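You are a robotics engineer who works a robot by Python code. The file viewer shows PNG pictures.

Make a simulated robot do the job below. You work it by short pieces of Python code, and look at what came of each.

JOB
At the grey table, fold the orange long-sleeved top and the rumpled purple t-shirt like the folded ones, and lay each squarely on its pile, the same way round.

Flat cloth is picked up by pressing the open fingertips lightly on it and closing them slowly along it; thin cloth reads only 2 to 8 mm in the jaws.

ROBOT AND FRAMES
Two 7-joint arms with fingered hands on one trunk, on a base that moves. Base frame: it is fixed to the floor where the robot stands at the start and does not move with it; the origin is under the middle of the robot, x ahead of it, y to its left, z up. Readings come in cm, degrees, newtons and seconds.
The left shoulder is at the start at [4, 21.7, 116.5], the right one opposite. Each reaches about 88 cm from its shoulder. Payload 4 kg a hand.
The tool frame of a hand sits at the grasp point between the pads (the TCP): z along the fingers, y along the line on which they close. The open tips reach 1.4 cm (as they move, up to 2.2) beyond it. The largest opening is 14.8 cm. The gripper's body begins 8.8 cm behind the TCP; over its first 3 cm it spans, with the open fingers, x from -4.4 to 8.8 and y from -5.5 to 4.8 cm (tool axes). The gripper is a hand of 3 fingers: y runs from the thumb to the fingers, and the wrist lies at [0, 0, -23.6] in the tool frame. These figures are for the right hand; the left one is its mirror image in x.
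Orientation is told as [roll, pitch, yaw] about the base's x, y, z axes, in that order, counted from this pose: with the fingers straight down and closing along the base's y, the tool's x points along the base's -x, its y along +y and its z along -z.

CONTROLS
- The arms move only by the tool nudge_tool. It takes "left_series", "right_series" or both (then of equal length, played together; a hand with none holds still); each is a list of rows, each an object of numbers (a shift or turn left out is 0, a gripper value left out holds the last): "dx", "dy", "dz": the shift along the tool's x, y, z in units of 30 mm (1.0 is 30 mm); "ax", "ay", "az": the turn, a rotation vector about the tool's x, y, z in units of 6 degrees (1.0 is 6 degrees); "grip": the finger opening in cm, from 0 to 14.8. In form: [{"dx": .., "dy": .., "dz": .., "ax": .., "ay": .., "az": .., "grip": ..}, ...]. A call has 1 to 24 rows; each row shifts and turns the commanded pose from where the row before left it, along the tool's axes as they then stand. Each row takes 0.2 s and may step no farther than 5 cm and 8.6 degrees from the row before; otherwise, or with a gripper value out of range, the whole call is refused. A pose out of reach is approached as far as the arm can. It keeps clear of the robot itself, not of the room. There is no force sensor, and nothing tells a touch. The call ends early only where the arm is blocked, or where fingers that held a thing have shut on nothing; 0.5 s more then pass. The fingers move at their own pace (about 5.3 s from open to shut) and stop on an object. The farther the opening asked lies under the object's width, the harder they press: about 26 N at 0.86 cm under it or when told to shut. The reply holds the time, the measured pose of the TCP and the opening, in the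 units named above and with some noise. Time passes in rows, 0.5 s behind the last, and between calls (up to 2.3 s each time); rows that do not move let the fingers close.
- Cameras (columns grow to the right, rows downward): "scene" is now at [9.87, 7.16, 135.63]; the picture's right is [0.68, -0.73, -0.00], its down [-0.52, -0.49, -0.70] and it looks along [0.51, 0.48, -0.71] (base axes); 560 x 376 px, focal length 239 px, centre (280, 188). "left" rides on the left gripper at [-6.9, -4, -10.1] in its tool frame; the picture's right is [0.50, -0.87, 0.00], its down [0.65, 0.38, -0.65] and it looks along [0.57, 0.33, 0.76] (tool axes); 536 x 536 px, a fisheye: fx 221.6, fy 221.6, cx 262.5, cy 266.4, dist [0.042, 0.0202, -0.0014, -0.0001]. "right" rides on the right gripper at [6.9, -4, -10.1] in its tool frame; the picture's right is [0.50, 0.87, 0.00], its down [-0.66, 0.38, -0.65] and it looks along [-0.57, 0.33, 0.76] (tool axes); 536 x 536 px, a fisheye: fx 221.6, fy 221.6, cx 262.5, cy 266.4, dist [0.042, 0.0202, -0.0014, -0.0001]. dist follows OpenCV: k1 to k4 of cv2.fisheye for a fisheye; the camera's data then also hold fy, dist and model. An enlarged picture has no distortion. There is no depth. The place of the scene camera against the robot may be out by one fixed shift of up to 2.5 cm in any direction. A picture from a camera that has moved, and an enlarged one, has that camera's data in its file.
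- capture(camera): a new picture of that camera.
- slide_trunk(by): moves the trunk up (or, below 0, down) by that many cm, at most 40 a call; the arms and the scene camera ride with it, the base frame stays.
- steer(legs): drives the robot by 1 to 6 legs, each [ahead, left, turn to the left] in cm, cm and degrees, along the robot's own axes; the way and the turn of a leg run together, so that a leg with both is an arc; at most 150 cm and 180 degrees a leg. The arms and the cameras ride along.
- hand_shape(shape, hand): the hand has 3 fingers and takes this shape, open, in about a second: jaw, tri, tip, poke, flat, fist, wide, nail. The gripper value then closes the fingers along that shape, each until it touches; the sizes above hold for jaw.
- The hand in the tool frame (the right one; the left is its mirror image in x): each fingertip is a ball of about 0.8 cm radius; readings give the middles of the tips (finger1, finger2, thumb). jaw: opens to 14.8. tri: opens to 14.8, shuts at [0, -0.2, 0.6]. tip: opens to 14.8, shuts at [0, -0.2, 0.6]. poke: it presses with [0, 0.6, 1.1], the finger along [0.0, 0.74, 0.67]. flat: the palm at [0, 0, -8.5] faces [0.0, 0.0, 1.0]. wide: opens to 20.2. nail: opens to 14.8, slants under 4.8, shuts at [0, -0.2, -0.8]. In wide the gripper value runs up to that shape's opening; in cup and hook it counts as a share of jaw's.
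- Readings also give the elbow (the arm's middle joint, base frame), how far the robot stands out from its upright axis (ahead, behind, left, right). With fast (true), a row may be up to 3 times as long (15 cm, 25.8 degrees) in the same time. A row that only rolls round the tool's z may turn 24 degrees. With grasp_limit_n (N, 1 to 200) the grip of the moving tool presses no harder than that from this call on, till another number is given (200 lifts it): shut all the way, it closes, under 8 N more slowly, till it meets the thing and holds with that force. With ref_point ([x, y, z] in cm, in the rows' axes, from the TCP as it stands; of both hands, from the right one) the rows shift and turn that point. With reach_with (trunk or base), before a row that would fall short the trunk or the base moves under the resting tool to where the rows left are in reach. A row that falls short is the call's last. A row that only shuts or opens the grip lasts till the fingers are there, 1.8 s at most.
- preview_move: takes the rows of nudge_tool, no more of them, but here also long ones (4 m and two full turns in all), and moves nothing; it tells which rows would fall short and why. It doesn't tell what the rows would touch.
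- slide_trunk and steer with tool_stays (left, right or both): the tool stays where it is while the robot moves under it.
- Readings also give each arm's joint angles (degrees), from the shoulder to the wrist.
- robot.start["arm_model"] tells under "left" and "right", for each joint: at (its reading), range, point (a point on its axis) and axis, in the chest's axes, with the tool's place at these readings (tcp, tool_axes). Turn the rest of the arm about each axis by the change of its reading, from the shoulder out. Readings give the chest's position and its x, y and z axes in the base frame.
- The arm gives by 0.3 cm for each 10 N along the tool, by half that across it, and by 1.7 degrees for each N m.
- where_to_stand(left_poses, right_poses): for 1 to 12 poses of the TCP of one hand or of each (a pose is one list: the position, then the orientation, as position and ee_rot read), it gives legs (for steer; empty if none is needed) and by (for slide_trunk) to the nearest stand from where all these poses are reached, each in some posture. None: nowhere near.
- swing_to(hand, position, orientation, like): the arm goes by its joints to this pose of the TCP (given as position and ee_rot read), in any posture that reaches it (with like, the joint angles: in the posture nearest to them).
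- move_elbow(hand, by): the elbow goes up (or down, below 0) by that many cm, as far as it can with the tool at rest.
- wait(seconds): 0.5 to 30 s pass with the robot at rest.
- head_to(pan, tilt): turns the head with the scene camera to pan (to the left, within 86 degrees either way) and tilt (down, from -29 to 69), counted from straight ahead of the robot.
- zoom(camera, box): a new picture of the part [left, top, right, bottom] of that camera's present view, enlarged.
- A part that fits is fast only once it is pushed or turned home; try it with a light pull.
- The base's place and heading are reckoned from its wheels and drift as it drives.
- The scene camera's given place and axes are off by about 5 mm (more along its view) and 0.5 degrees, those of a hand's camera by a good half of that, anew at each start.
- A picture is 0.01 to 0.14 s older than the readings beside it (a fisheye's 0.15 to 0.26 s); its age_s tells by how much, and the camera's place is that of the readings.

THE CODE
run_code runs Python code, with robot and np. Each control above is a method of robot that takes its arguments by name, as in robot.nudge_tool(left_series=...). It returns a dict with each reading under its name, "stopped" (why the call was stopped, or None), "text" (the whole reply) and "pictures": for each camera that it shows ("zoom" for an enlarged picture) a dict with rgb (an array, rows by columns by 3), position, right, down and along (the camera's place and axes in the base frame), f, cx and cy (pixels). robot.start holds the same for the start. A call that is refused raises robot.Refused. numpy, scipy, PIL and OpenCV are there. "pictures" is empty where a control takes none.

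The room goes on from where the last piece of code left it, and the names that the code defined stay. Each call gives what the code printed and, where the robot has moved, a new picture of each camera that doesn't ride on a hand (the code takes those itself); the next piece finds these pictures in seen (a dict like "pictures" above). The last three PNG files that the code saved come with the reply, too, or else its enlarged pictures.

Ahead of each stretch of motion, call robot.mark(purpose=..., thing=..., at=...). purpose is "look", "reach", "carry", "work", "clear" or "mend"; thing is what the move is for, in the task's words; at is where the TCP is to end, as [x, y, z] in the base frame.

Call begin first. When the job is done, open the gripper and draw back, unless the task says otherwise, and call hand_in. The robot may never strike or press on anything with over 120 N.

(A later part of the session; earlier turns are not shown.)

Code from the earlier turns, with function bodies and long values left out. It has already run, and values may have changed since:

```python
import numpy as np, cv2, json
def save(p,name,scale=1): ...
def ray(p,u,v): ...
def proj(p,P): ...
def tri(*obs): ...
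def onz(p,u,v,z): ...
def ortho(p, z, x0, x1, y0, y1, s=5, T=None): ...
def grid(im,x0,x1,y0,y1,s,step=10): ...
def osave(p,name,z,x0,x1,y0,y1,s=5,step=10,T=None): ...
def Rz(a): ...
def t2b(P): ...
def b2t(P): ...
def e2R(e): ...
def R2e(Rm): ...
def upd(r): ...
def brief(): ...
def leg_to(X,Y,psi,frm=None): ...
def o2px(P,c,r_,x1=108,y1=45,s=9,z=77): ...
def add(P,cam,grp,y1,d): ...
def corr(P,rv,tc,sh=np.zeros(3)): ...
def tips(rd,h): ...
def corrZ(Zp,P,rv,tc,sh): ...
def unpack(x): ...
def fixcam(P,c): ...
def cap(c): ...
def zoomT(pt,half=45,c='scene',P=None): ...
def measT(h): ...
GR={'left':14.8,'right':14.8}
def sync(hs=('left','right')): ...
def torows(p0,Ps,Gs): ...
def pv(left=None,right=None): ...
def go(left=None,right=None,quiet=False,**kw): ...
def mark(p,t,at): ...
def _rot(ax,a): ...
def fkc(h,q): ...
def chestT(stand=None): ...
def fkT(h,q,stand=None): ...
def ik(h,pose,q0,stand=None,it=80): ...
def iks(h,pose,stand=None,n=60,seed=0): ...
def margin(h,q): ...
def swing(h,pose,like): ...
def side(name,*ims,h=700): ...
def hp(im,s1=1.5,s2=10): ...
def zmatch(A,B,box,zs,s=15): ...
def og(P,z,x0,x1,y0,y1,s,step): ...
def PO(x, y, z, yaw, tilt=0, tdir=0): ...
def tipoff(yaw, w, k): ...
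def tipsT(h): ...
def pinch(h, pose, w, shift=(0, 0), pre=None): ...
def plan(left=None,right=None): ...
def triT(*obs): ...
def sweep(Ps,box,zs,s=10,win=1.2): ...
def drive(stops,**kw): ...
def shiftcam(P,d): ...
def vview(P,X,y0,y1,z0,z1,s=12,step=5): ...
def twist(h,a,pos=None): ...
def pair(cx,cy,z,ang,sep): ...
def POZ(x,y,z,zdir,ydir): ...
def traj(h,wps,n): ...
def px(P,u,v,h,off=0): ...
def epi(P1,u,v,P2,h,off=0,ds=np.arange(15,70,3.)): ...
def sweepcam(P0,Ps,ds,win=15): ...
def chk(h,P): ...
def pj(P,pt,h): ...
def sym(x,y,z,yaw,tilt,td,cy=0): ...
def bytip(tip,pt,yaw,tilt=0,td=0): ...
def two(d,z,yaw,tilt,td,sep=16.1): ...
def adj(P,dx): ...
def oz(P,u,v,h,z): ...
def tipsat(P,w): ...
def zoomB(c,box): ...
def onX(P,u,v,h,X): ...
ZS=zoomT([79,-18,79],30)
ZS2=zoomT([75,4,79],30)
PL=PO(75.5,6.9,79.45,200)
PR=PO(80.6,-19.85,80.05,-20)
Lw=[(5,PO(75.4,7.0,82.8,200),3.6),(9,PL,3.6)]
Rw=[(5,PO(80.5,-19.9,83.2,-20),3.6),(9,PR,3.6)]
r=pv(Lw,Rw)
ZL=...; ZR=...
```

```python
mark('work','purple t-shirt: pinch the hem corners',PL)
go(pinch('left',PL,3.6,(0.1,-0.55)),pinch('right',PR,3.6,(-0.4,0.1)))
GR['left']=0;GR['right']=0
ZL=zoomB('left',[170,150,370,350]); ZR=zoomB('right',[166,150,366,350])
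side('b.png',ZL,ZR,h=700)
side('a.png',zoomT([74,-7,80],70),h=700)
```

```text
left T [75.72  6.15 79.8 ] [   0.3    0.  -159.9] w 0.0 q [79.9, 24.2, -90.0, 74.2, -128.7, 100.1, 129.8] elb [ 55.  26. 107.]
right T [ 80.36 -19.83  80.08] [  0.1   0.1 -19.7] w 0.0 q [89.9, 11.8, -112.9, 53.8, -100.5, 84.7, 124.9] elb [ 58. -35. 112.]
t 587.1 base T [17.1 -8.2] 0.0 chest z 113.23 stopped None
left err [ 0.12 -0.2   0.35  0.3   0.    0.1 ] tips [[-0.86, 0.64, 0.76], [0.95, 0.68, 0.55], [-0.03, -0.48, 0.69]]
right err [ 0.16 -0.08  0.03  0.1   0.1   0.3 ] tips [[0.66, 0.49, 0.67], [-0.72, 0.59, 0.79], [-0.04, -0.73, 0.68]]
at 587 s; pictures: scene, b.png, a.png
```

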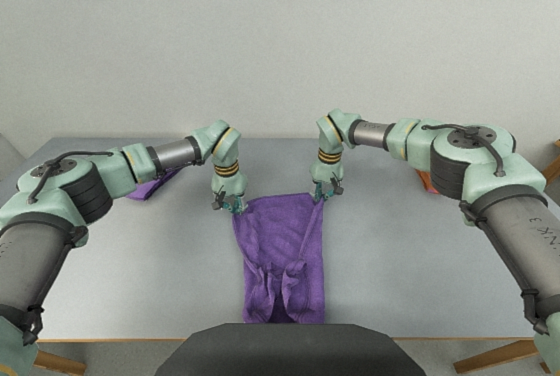

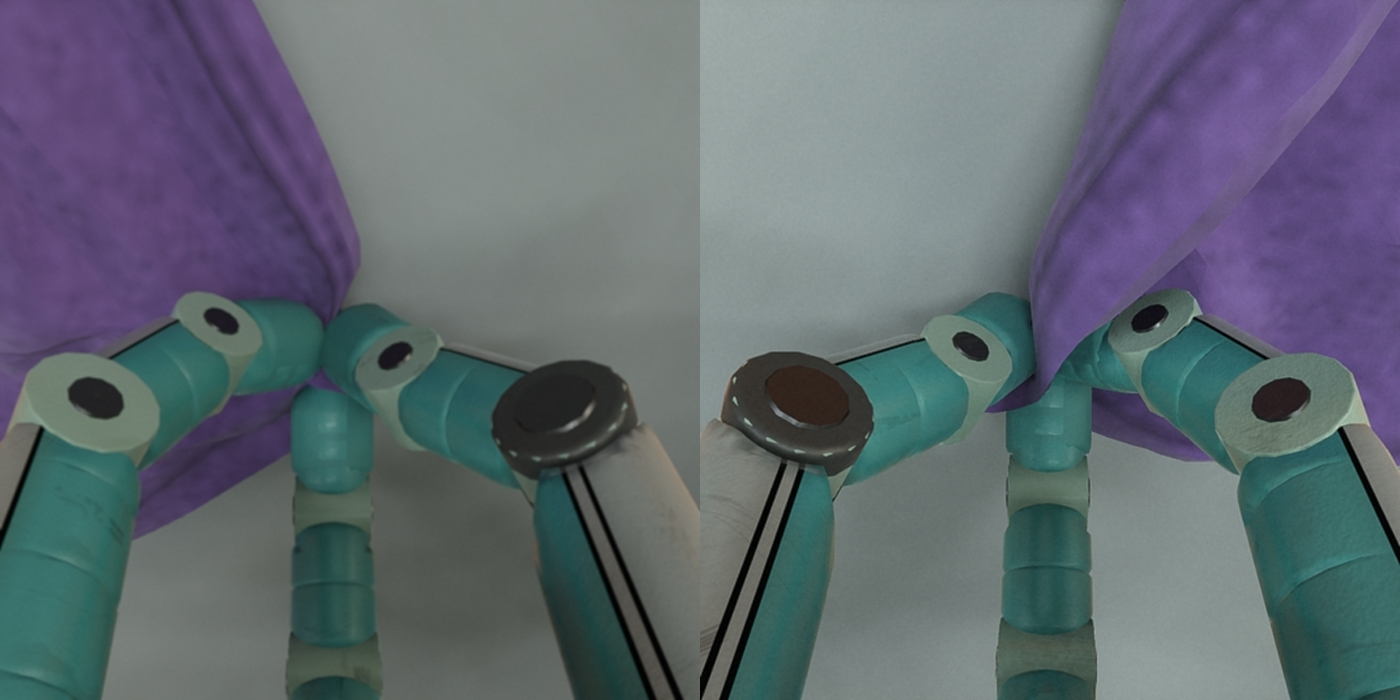

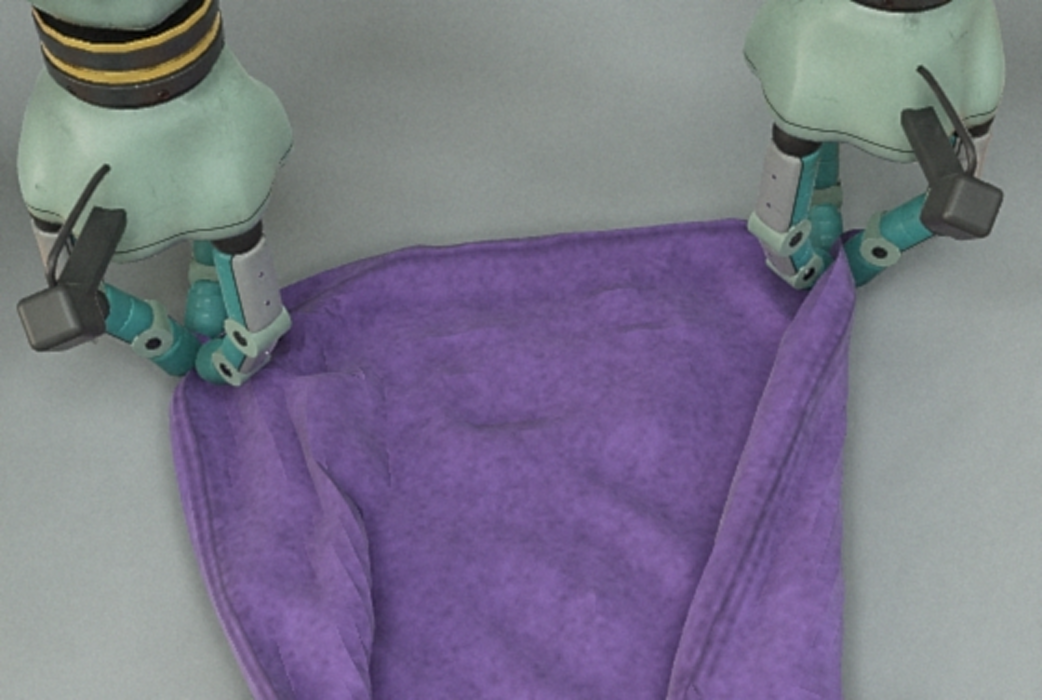

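```python
Lw=[(3,PO(75.9,5.8,82.0,198)),(7,PO(77.2,1.8,84.5,188,8,-90))]
Rw=[(3,PO(80.2,-19.2,82.2,-18)),(7,PO(80.2,-16.8,84.3,-8,8,90))]
r=pv(Lw,Rw)
if 'every row' in r['text']:
    mark('work','purple t-shirt: fold the hem corners in',[77.2,1.8,84.5])
    go(Lw,Rw)
    ZL=zoomB('left',[150,130,390,370]); ZR=zoomB('right',[146,130,386,370])
    side('b.png',ZL,ZR,h=700)
    side('a.png',zoomT([68,-7,80],85),h=700)
```

```text
left max step 1.6 max turn 4.4
right max step 1.1 max turn 4.4
every row is in reach
left fingertips at the last pose, as now bent (base frame): [[69.3, 32.5, 83.9], [70.8, 33.5, 84.0], [69.4, 33.8, 83.8]]
right fingertips at the last pose, as now bent (base frame): [[79.2, 18.3, 83.7], [80.6, 18.7, 83.5], [80.3, 17.3, 83.5]]
left T [77.31  1.62 84.57] [   8.1   -1.3 -172. ] w 0.0 q [83.0, 21.4, -86.3, 70.3, -121.8, 99.3, 116.1] elb [ 56.  24. 109.]
right T [ 80.35 -16.9   84.25] [ 7.9  1.1 -7.8] w 0.0 q [92.4, 13.9, -108.3, 57.1, -96.4, 84.4, 113.0] elb [ 57. -36. 114.]
t 590.0 base T [17.1 -8.2] 0.0 chest z 113.22 stopped None
left err [ 0.11 -0.18  0.07  0.18 -0.19  0.08] tips [[-0.79, 0.67, 0.74], [0.95, 0.68, 0.55], [-0.03, -0.48, 0.69]]
right err [ 0.15 -0.1  -0.05 -0.02 -0.01  0.12] tips [[0.66, 0.49, 0.67], [-0.72, 0.59, 0.79], [-0.04, -0.73, 0.68]]
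at 590 s; pictures: scene, b.png, a.png
```

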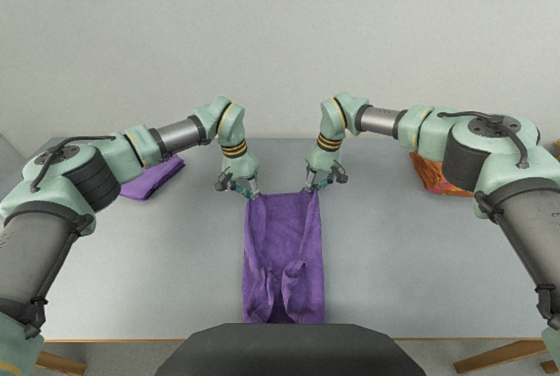

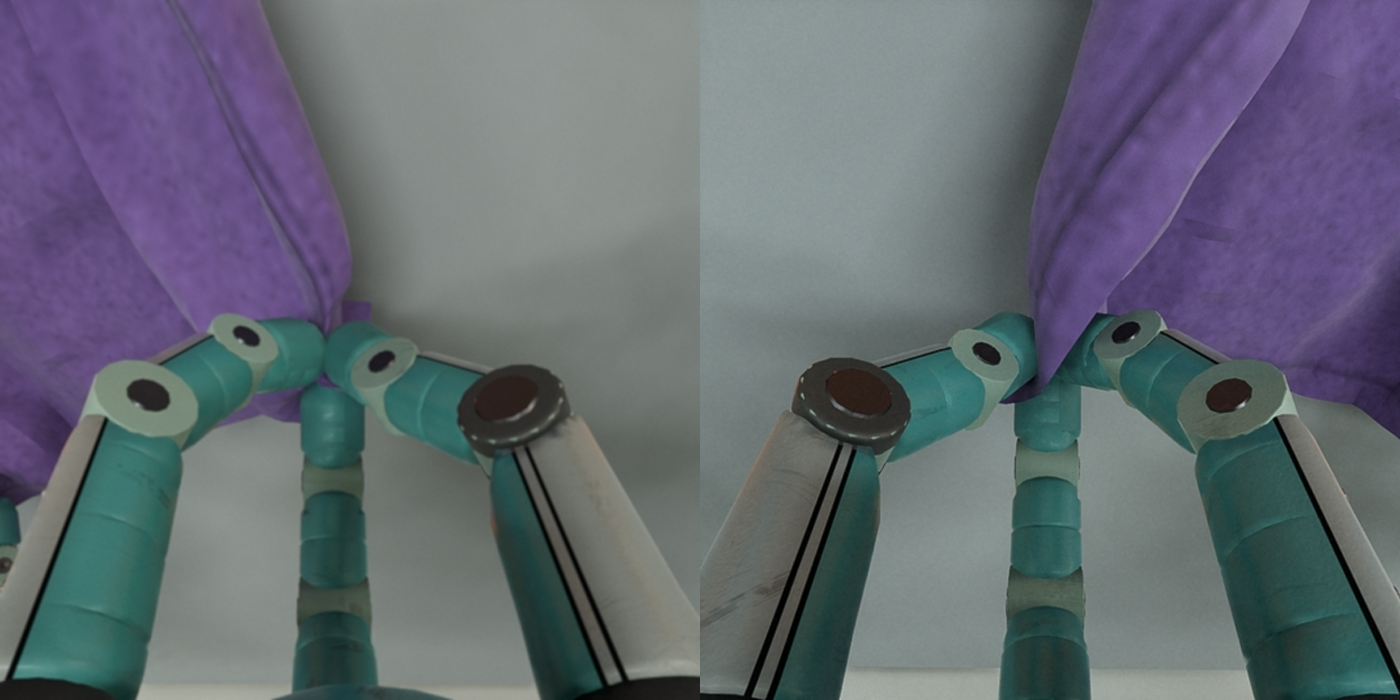

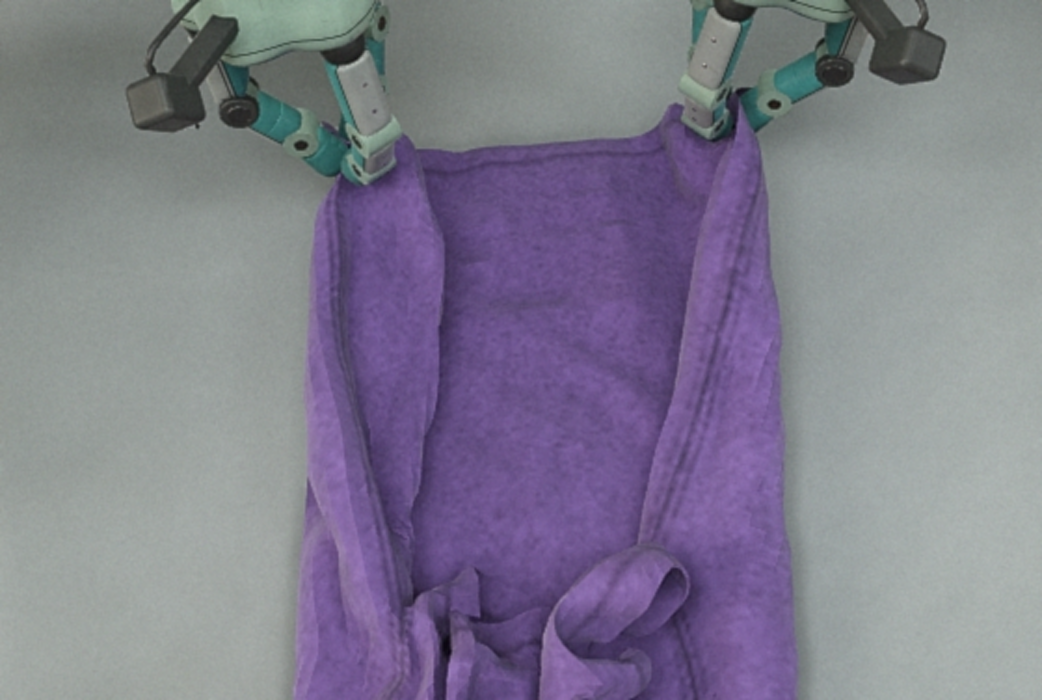

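```python
S=cap('scene');L=cap('left');R=cap('right')
A=og(R,78.7,56,90,-28,-2,24,2); B=og(L,78.7,56,90,-10,16,24,2)
side('c.png',np.asarray(B),np.asarray(A),np.asarray(og(S,79.0,36,88,-28,12,18,2)),h=850)
side('b.png',L,R,h=700)
```

```text
at 590 s; pictures: c.png, b.png
```

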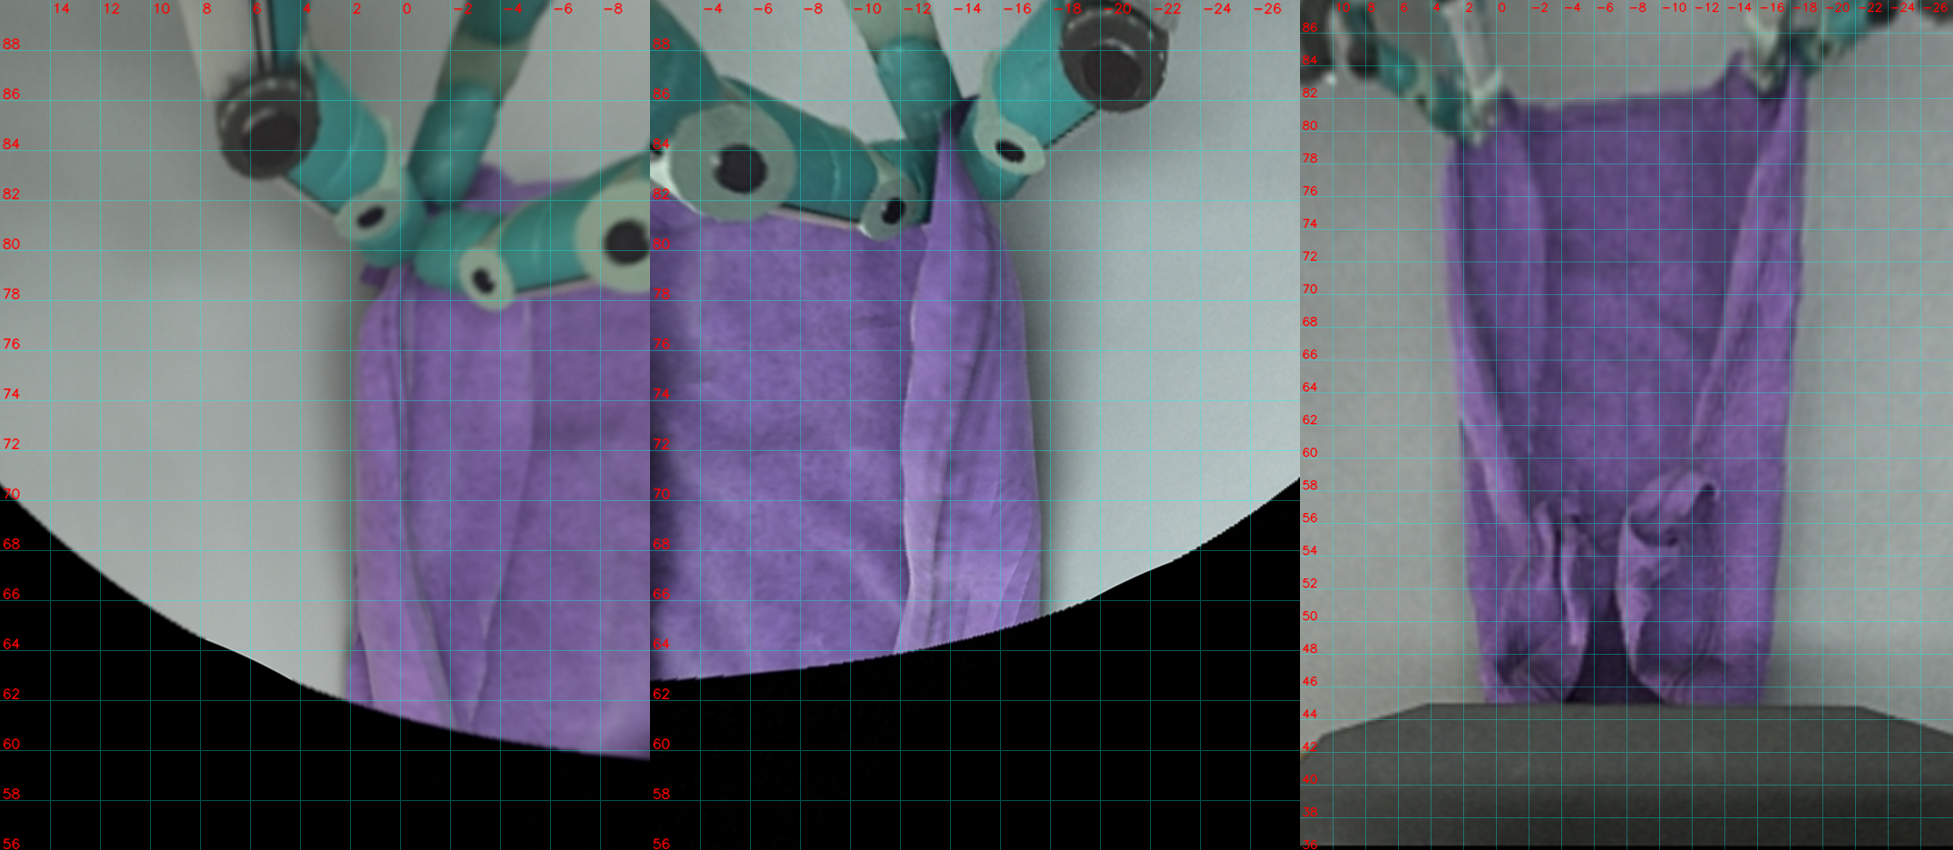

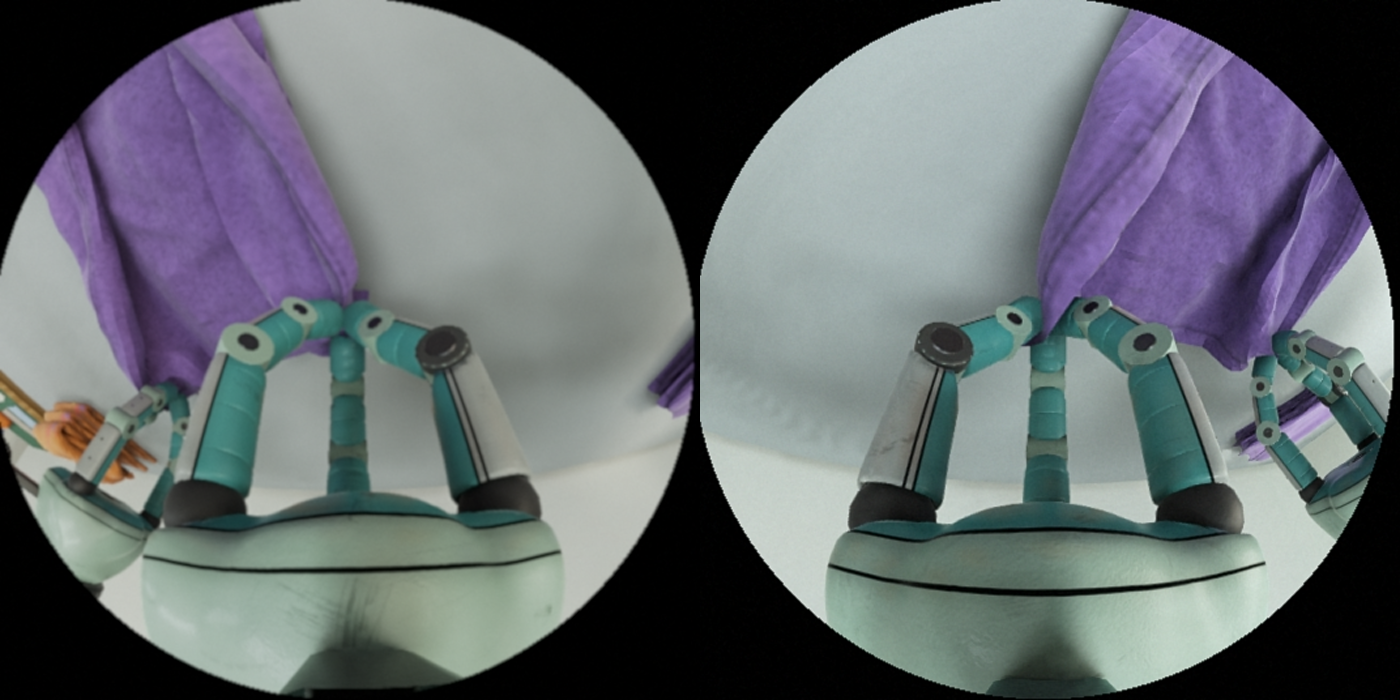

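```python
Lw=[(4,PO(78.2,-1.4,83.6,183,18,-90)),(7,PO(78.7,-3.2,82.0,180,23,-90)),(9,PO(78.7,-3.4,81.2,180,23,-90))]
Rw=[(4,PO(80.2,-14.4,83.3,-3,18,90)),(7,PO(80.2,-13.0,81.7,0,23,90)),(9,PO(80.2,-12.9,80.9,0,23,90))]
r=pv(Lw,Rw)
if 'every row' in r['text']:
    mark('work','purple t-shirt: lay the hem corners on the back',[78.7,-3.4,81.2])
    go(Lw,Rw)
    S=cap('scene');L=cap('left');R=cap('right')
    A=og(R,78.8,56,90,-28,-2,24,2); B=og(L,78.8,56,90,-10,16,24,2)
    side('c.png',np.asarray(B),np.asarray(A),np.asarray(og(S,79.2,36,88,-28,12,18,2)),h=850)
    side('b.png',L,R,h=700)
    side('a.png',zoomT([68,-7,80],85),h=700)
```

```text
left max step 1.1 max turn 3.7
right max step 0.9 max turn 3.7
every row is in reach
left fingertips at the last pose, as now bent (base frame): [[72.8, 28.2, 80.9], [74.4, 29.1, 80.9], [73.1, 29.6, 80.4]]
right fingertips at the last pose, as now bent (base frame): [[77.5, 21.9, 80.4], [78.8, 22.5, 80.4], [78.6, 21.1, 79.9]]
left T [78.76 -3.6  81.31] [ 23.1   0.2 179.8] w 0.0 q [74.7, 18.8, -78.0, 62.9, -114.6, 87.7, 104.3] elb [ 56.  22. 104.]
right T [ 80.35 -13.03  80.87] [22.9  0.1  0. ] w 0.0 q [83.8, 16.0, -99.4, 55.1, -90.1, 75.0, 101.8] elb [ 57. -37. 109.]
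t 592.2 base T [17.1 -8.2] 0.0 chest z 113.22 stopped None
left err [ 0.06 -0.2   0.11  0.1   0.2  -0.2 ] tips [[-0.79, 0.67, 0.74], [0.95, 0.68, 0.55], [-0.03, -0.48, 0.69]]
right err [ 0.15 -0.13 -0.03 -0.1   0.1   0.  ] tips [[0.66, 0.49, 0.67], [-0.58, 0.67, 0.88], [-0.04, -0.73, 0.68]]
at 592 s; pictures: scene, c.png, b.png, a.png
```

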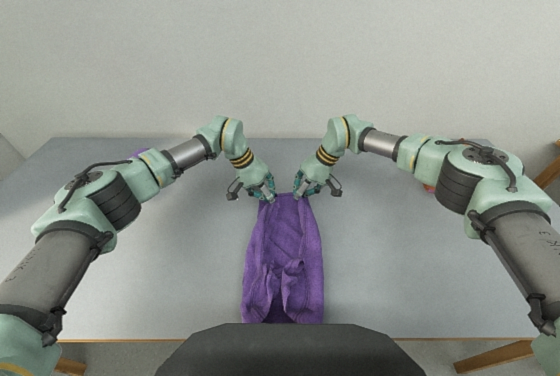

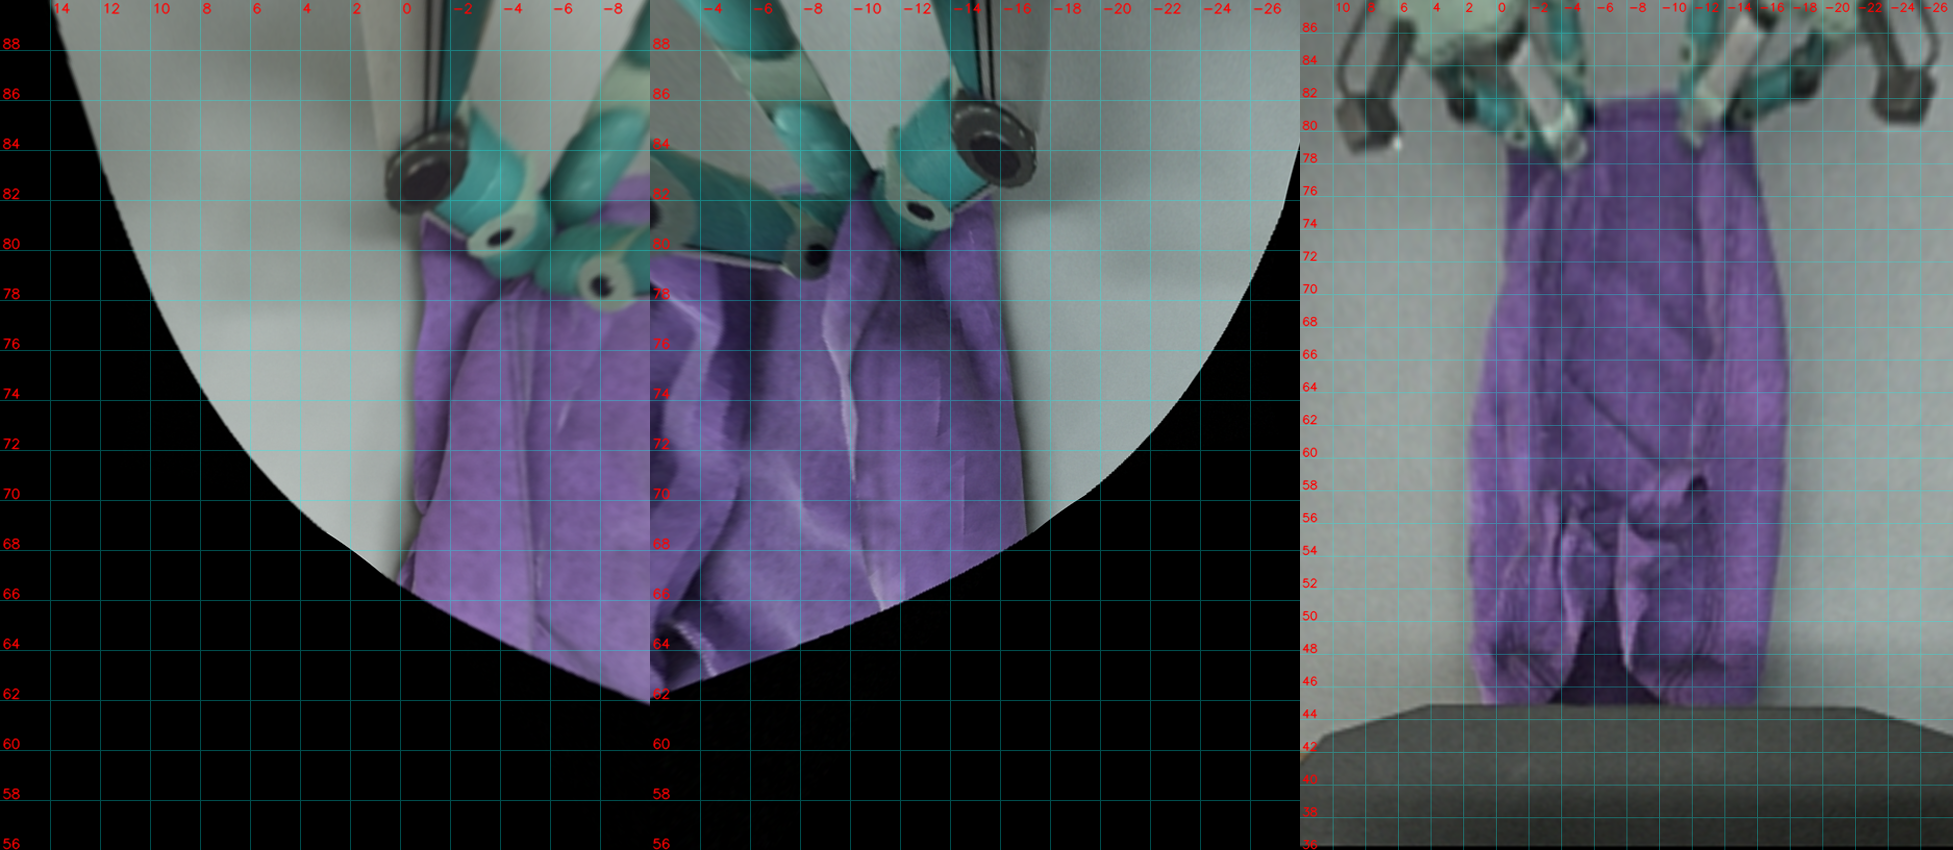

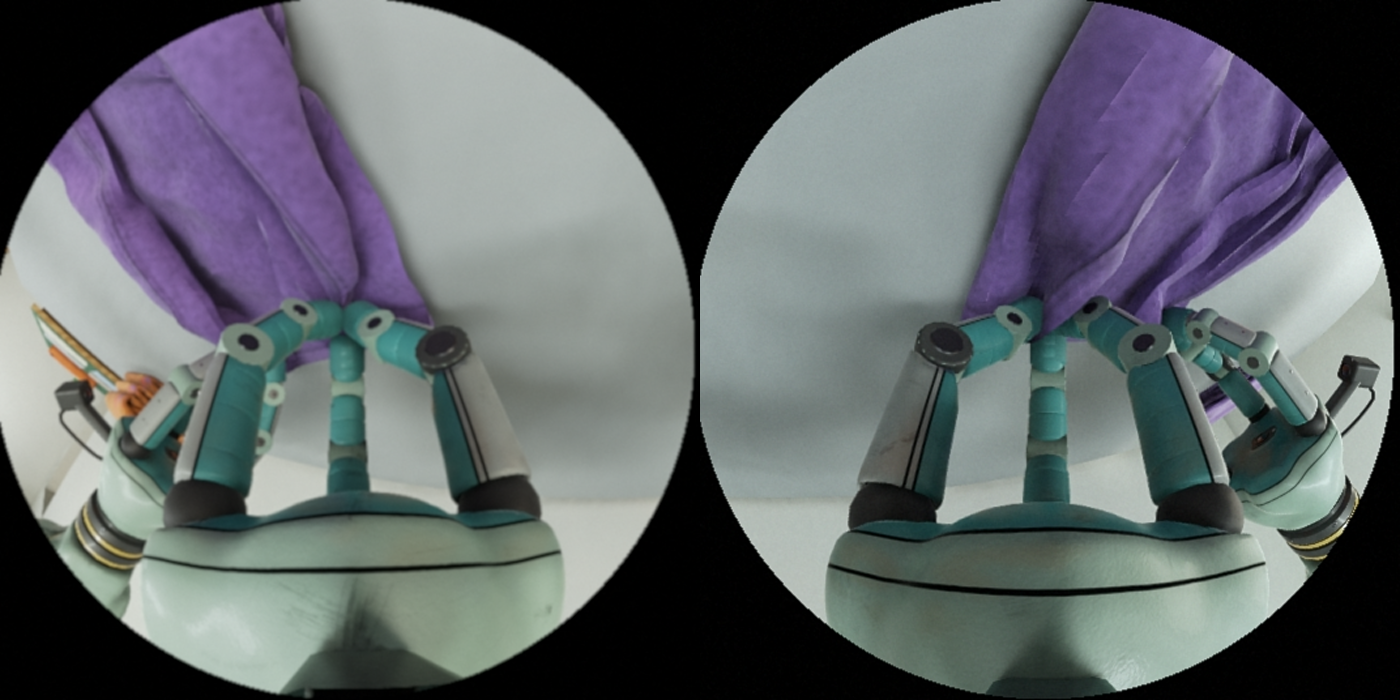

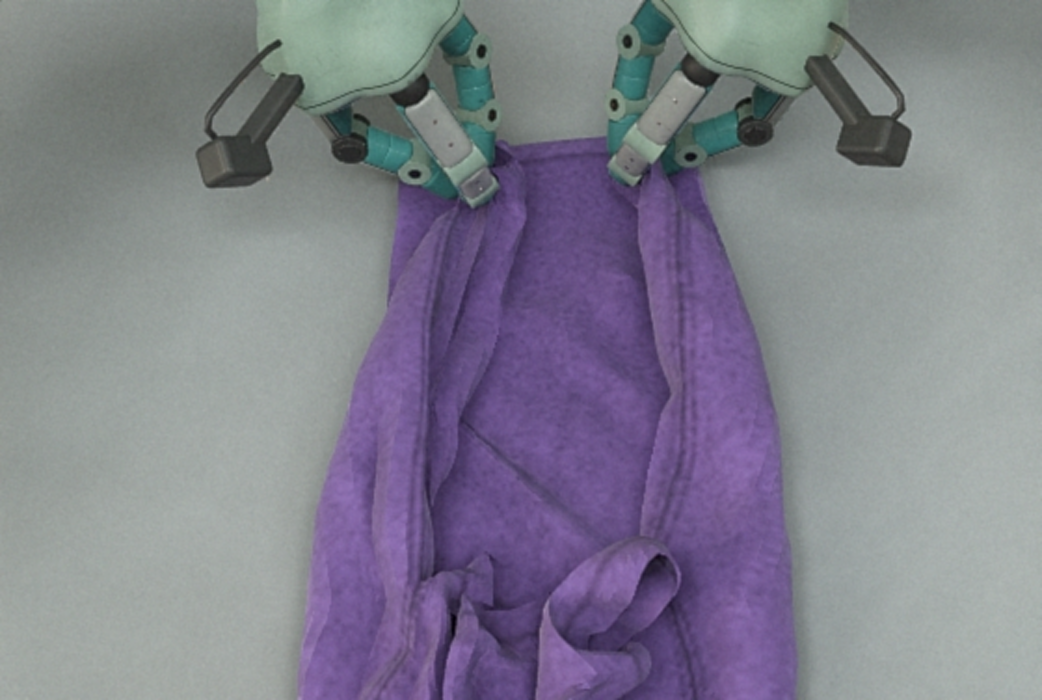

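```python
Lw=[(2,PO(78.9,-2.4,81.8,180,18,-90)),(5,PO(79.1,-0.8,81.3,180,10,-90))]
Rw=[(2,PO(80.2,-13.5,81.3,0,18,90)),(5,PO(80.2,-14.3,81.0,0,12,90))]
r=pv(Lw,Rw)
if 'every row' in r['text']:
    mark('work','purple t-shirt: set the hem width',[79.1,-0.8,81.3])
    go(Lw,Rw)
    S=cap('scene');L=cap('left');R=cap('right')
    A=og(R,78.8,56,90,-28,-2,24,2); B=og(L,78.8,56,90,-10,16,24,2)
    side('c.png',np.asarray(B),np.asarray(A),np.asarray(og(S,79.2,36,88,-28,12,18,2)),h=850)
    side('a.png',zoomT([68,-7,80],85),h=700)
```

```text
left max step 0.7 max turn 3.3
right max step 0.4 max turn 3.1
every row is in reach
left fingertips at the last pose, as now bent (base frame): [[72.1, 30.9, 80.8], [73.6, 31.7, 80.9], [72.3, 32.3, 80.6]]
right fingertips at the last pose, as now bent (base frame): [[78.1, 20.5, 80.4], [79.3, 21.1, 80.3], [79.3, 19.7, 80.1]]
left T [79.21 -1.01 81.38] [ 10.   -0.2 179.9] w 0.0 q [80.2, 15.6, -86.4, 60.0, -119.9, 94.6, 105.0] elb [ 57.  20. 107.]
right T [ 80.36 -14.43  80.98] [12.  -0.1  0. ] w 0.0 q [87.8, 12.3, -106.0, 54.4, -95.2, 79.7, 105.5] elb [ 58. -35. 111.]
t 593.8 base T [17.1 -8.2] 0.0 chest z 113.22 stopped None
left err [ 0.11 -0.21  0.08  0.   -0.2  -0.1 ] tips [[-0.67, 0.73, 0.73], [0.95, 0.68, 0.55], [-0.03, -0.48, 0.69]]
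right err [ 0.16 -0.13 -0.02  0.   -0.1   0.  ] tips [[0.66, 0.49, 0.67], [-0.58, 0.67, 0.88], [-0.04, -0.73, 0.68]]
at 594 s; pictures: scene, c.png, a.png
```

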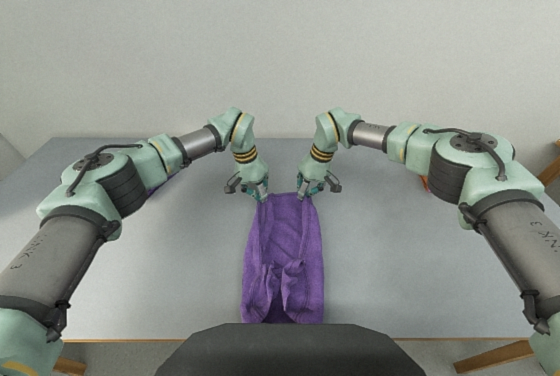

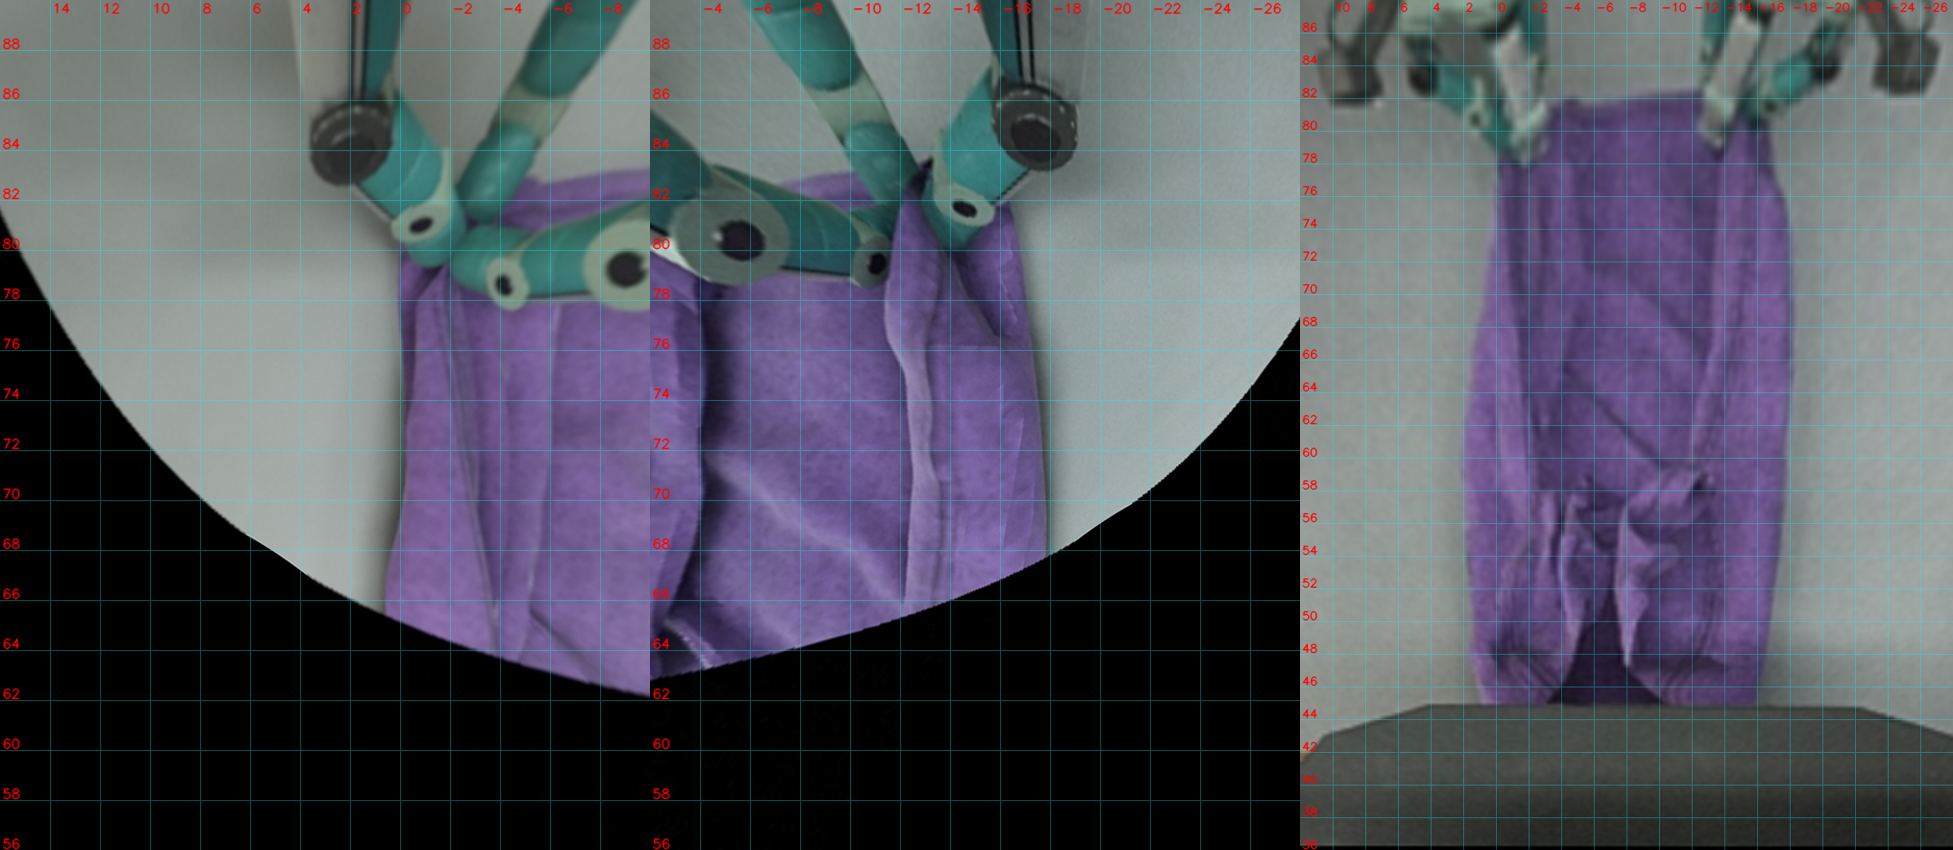

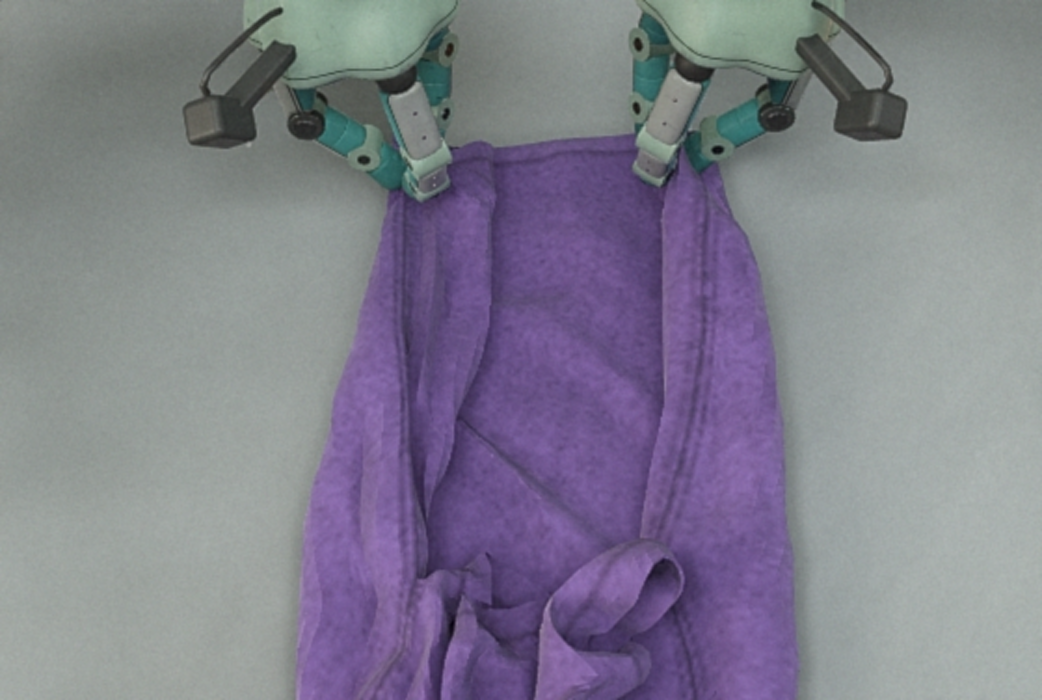

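```python
import linecache
ks=[k for k in linecache.cache if not k.endswith('.py')]
print(len(ks),ks[:3],ks[-3:], two.__code__.co_filename, sym.__code__.co_filename)
```

```text
179 ['code0', 'code1', 'code2'] ['code176', 'code177', 'code178'] code129 code95
at 594 s; pictures: none, as the robot has not moved
```

```python
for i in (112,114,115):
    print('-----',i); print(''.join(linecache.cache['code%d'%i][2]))
Lw=[(6,PO(79,-0.6,82.5,180,8,-90),2.4),(10,PO(77,1,87,165,6,-90),3.5),(22,PO(60,3,91,80,4,-90),4),(33,PO(47,0,87,0,4,-90),4),(38,PO(46,-0.3,79.7,0,3,-90),4)]
Rw=[(6,PO(80,-14.6,82.2,0,8,90),2.4),(10,PO(78,-16.5,87,15,6,90),3.5),(22,PO(60,-18.5,91,100,4,90),4),(33,PO(47,-15.5,87,180,4,90),4),(38,PO(46,-15,79.7,180,3,90),4)]
r=pv(Lw,Rw)
```

```text
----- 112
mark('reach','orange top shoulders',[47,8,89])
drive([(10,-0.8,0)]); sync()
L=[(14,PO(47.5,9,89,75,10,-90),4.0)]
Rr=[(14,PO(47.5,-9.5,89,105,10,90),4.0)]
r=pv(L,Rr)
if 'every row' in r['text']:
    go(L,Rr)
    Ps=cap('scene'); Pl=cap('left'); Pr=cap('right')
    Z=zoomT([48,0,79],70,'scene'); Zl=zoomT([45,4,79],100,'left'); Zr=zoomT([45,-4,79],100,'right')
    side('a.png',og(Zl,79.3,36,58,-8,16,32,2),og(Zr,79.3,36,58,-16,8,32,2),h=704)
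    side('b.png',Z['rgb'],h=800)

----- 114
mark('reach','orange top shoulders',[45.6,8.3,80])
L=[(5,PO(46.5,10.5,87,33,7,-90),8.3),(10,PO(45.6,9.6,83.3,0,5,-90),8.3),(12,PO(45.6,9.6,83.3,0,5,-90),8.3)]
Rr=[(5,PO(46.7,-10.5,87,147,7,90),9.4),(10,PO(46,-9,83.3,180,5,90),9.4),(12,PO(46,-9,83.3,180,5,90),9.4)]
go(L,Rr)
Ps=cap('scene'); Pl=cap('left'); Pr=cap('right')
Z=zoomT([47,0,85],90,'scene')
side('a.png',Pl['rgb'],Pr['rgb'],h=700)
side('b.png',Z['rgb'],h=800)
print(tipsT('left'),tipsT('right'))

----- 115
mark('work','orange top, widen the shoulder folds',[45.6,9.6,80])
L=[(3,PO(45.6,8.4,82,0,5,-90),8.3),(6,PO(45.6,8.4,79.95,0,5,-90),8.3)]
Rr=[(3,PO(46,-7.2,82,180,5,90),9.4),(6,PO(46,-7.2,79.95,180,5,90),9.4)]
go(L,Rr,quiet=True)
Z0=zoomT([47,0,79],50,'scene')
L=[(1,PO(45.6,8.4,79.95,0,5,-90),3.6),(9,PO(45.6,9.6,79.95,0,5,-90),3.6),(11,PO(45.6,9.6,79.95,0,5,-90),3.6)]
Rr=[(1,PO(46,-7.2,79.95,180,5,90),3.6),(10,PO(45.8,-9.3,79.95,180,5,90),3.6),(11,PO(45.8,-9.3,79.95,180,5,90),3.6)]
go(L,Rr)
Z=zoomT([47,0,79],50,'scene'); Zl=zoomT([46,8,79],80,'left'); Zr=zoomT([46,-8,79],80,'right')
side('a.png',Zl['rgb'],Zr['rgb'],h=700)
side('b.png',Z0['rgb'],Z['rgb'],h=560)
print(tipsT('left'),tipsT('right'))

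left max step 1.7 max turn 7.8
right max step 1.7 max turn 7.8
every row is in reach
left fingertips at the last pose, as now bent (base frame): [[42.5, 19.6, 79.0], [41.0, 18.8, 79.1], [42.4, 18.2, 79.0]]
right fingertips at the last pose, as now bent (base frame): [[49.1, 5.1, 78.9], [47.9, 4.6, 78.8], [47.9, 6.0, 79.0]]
at 594 s; pictures: scene
```

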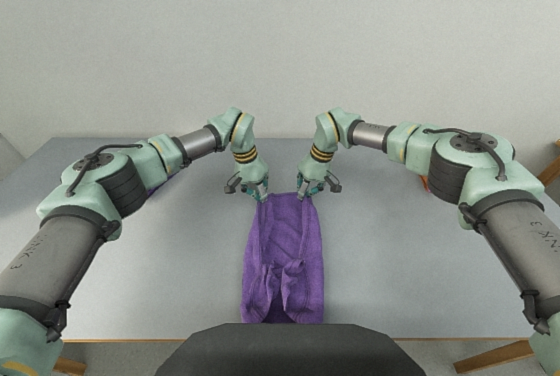

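```python
mark('reach','purple t-shirt: shoulders',[47,0.5,87])
Lw=[(1,PO(79.1,-0.8,81.2,180,10,-90),2.4),(5,PO(79.1,-0.9,81.7,180,9,-90),2.4),(9,PO(78.2,-0.2,85.5,172,7,-90),3.5),(20,PO(62,3,91,92,5,-90),4.5),(30,PO(48.5,1.5,88,18,4,-90),4.5)]
Rw=[(1,PO(80.2,-14.3,80.9,0,12,90),2.4),(5,PO(80.2,-14.0,81.6,0,10,90),2.4),(9,PO(79.2,-14.8,85.5,8,7,90),3.5),(20,PO(62,-18.5,91,88,5,90),4.5),(30,PO(48.5,-16.8,88,162,4,90),4.5)]
r=pv(Lw,Rw)
if 'every row' in r['text']:
    go(Lw,Rw)
    S=cap('scene');L=cap('left');R=cap('right')
    Zl=zoomT([45,-4,79],110,'left'); Zr=zoomT([45,-12,79],110,'right')
    side('c.png',np.asarray(og(Zl,79.3,36,58,-16,8,32,2)),np.asarray(og(Zr,79.3,36,58,-24,0,32,2)),h=704)
    side('b.png',Zl,Zr,h=800)
    side('a.png',np.asarray(og(S,79.2,36,88,-28,12,18,2)),h=936)
```

```text
left max step 1.7 max turn 7.7
right max step 1.8 max turn 7.7
every row is in reach
left fingertips at the last pose, as now bent (base frame): [[43.7, 22.3, 87.3], [42.5, 21.1, 87.4], [44.0, 20.9, 87.4]]
right fingertips at the last pose, as now bent (base frame): [[52.0, 4.2, 87.2], [50.7, 4.1, 87.1], [51.2, 5.4, 87.3]]
left T [48.54  1.28 88.08] [-3.9  1.3 17.8] w 4.38 q [98.1, 31.1, -103.0, 140.2, -120.3, 89.6, 10.4] elb [ 54.  30. 117.]
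right T [ 48.65 -16.92  88.01] [ -3.8  -1.3 161.9] w 4.37 q [110.0, 25.5, -117.0, 139.2, -113.0, 71.8, 18.6] elb [ 54. -43. 124.]
t 604.6 base T [17.1 -8.2] 0.0 chest z 113.16 stopped None
left err [ 0.04 -0.22  0.08 -0.1   0.06 -0.16] tips [[-2.57, 1.49, 0.67], [2.71, 1.6, 0.56], [0.05, -2.98, 0.57]]
right err [ 0.15 -0.12  0.01  0.   -0.06 -0.14] tips [[2.58, 1.48, 0.5], [-2.68, 1.48, 0.65], [0.0, -3.02, 0.64]]
at 605 s; pictures: scene, c.png, b.png, a.png
```

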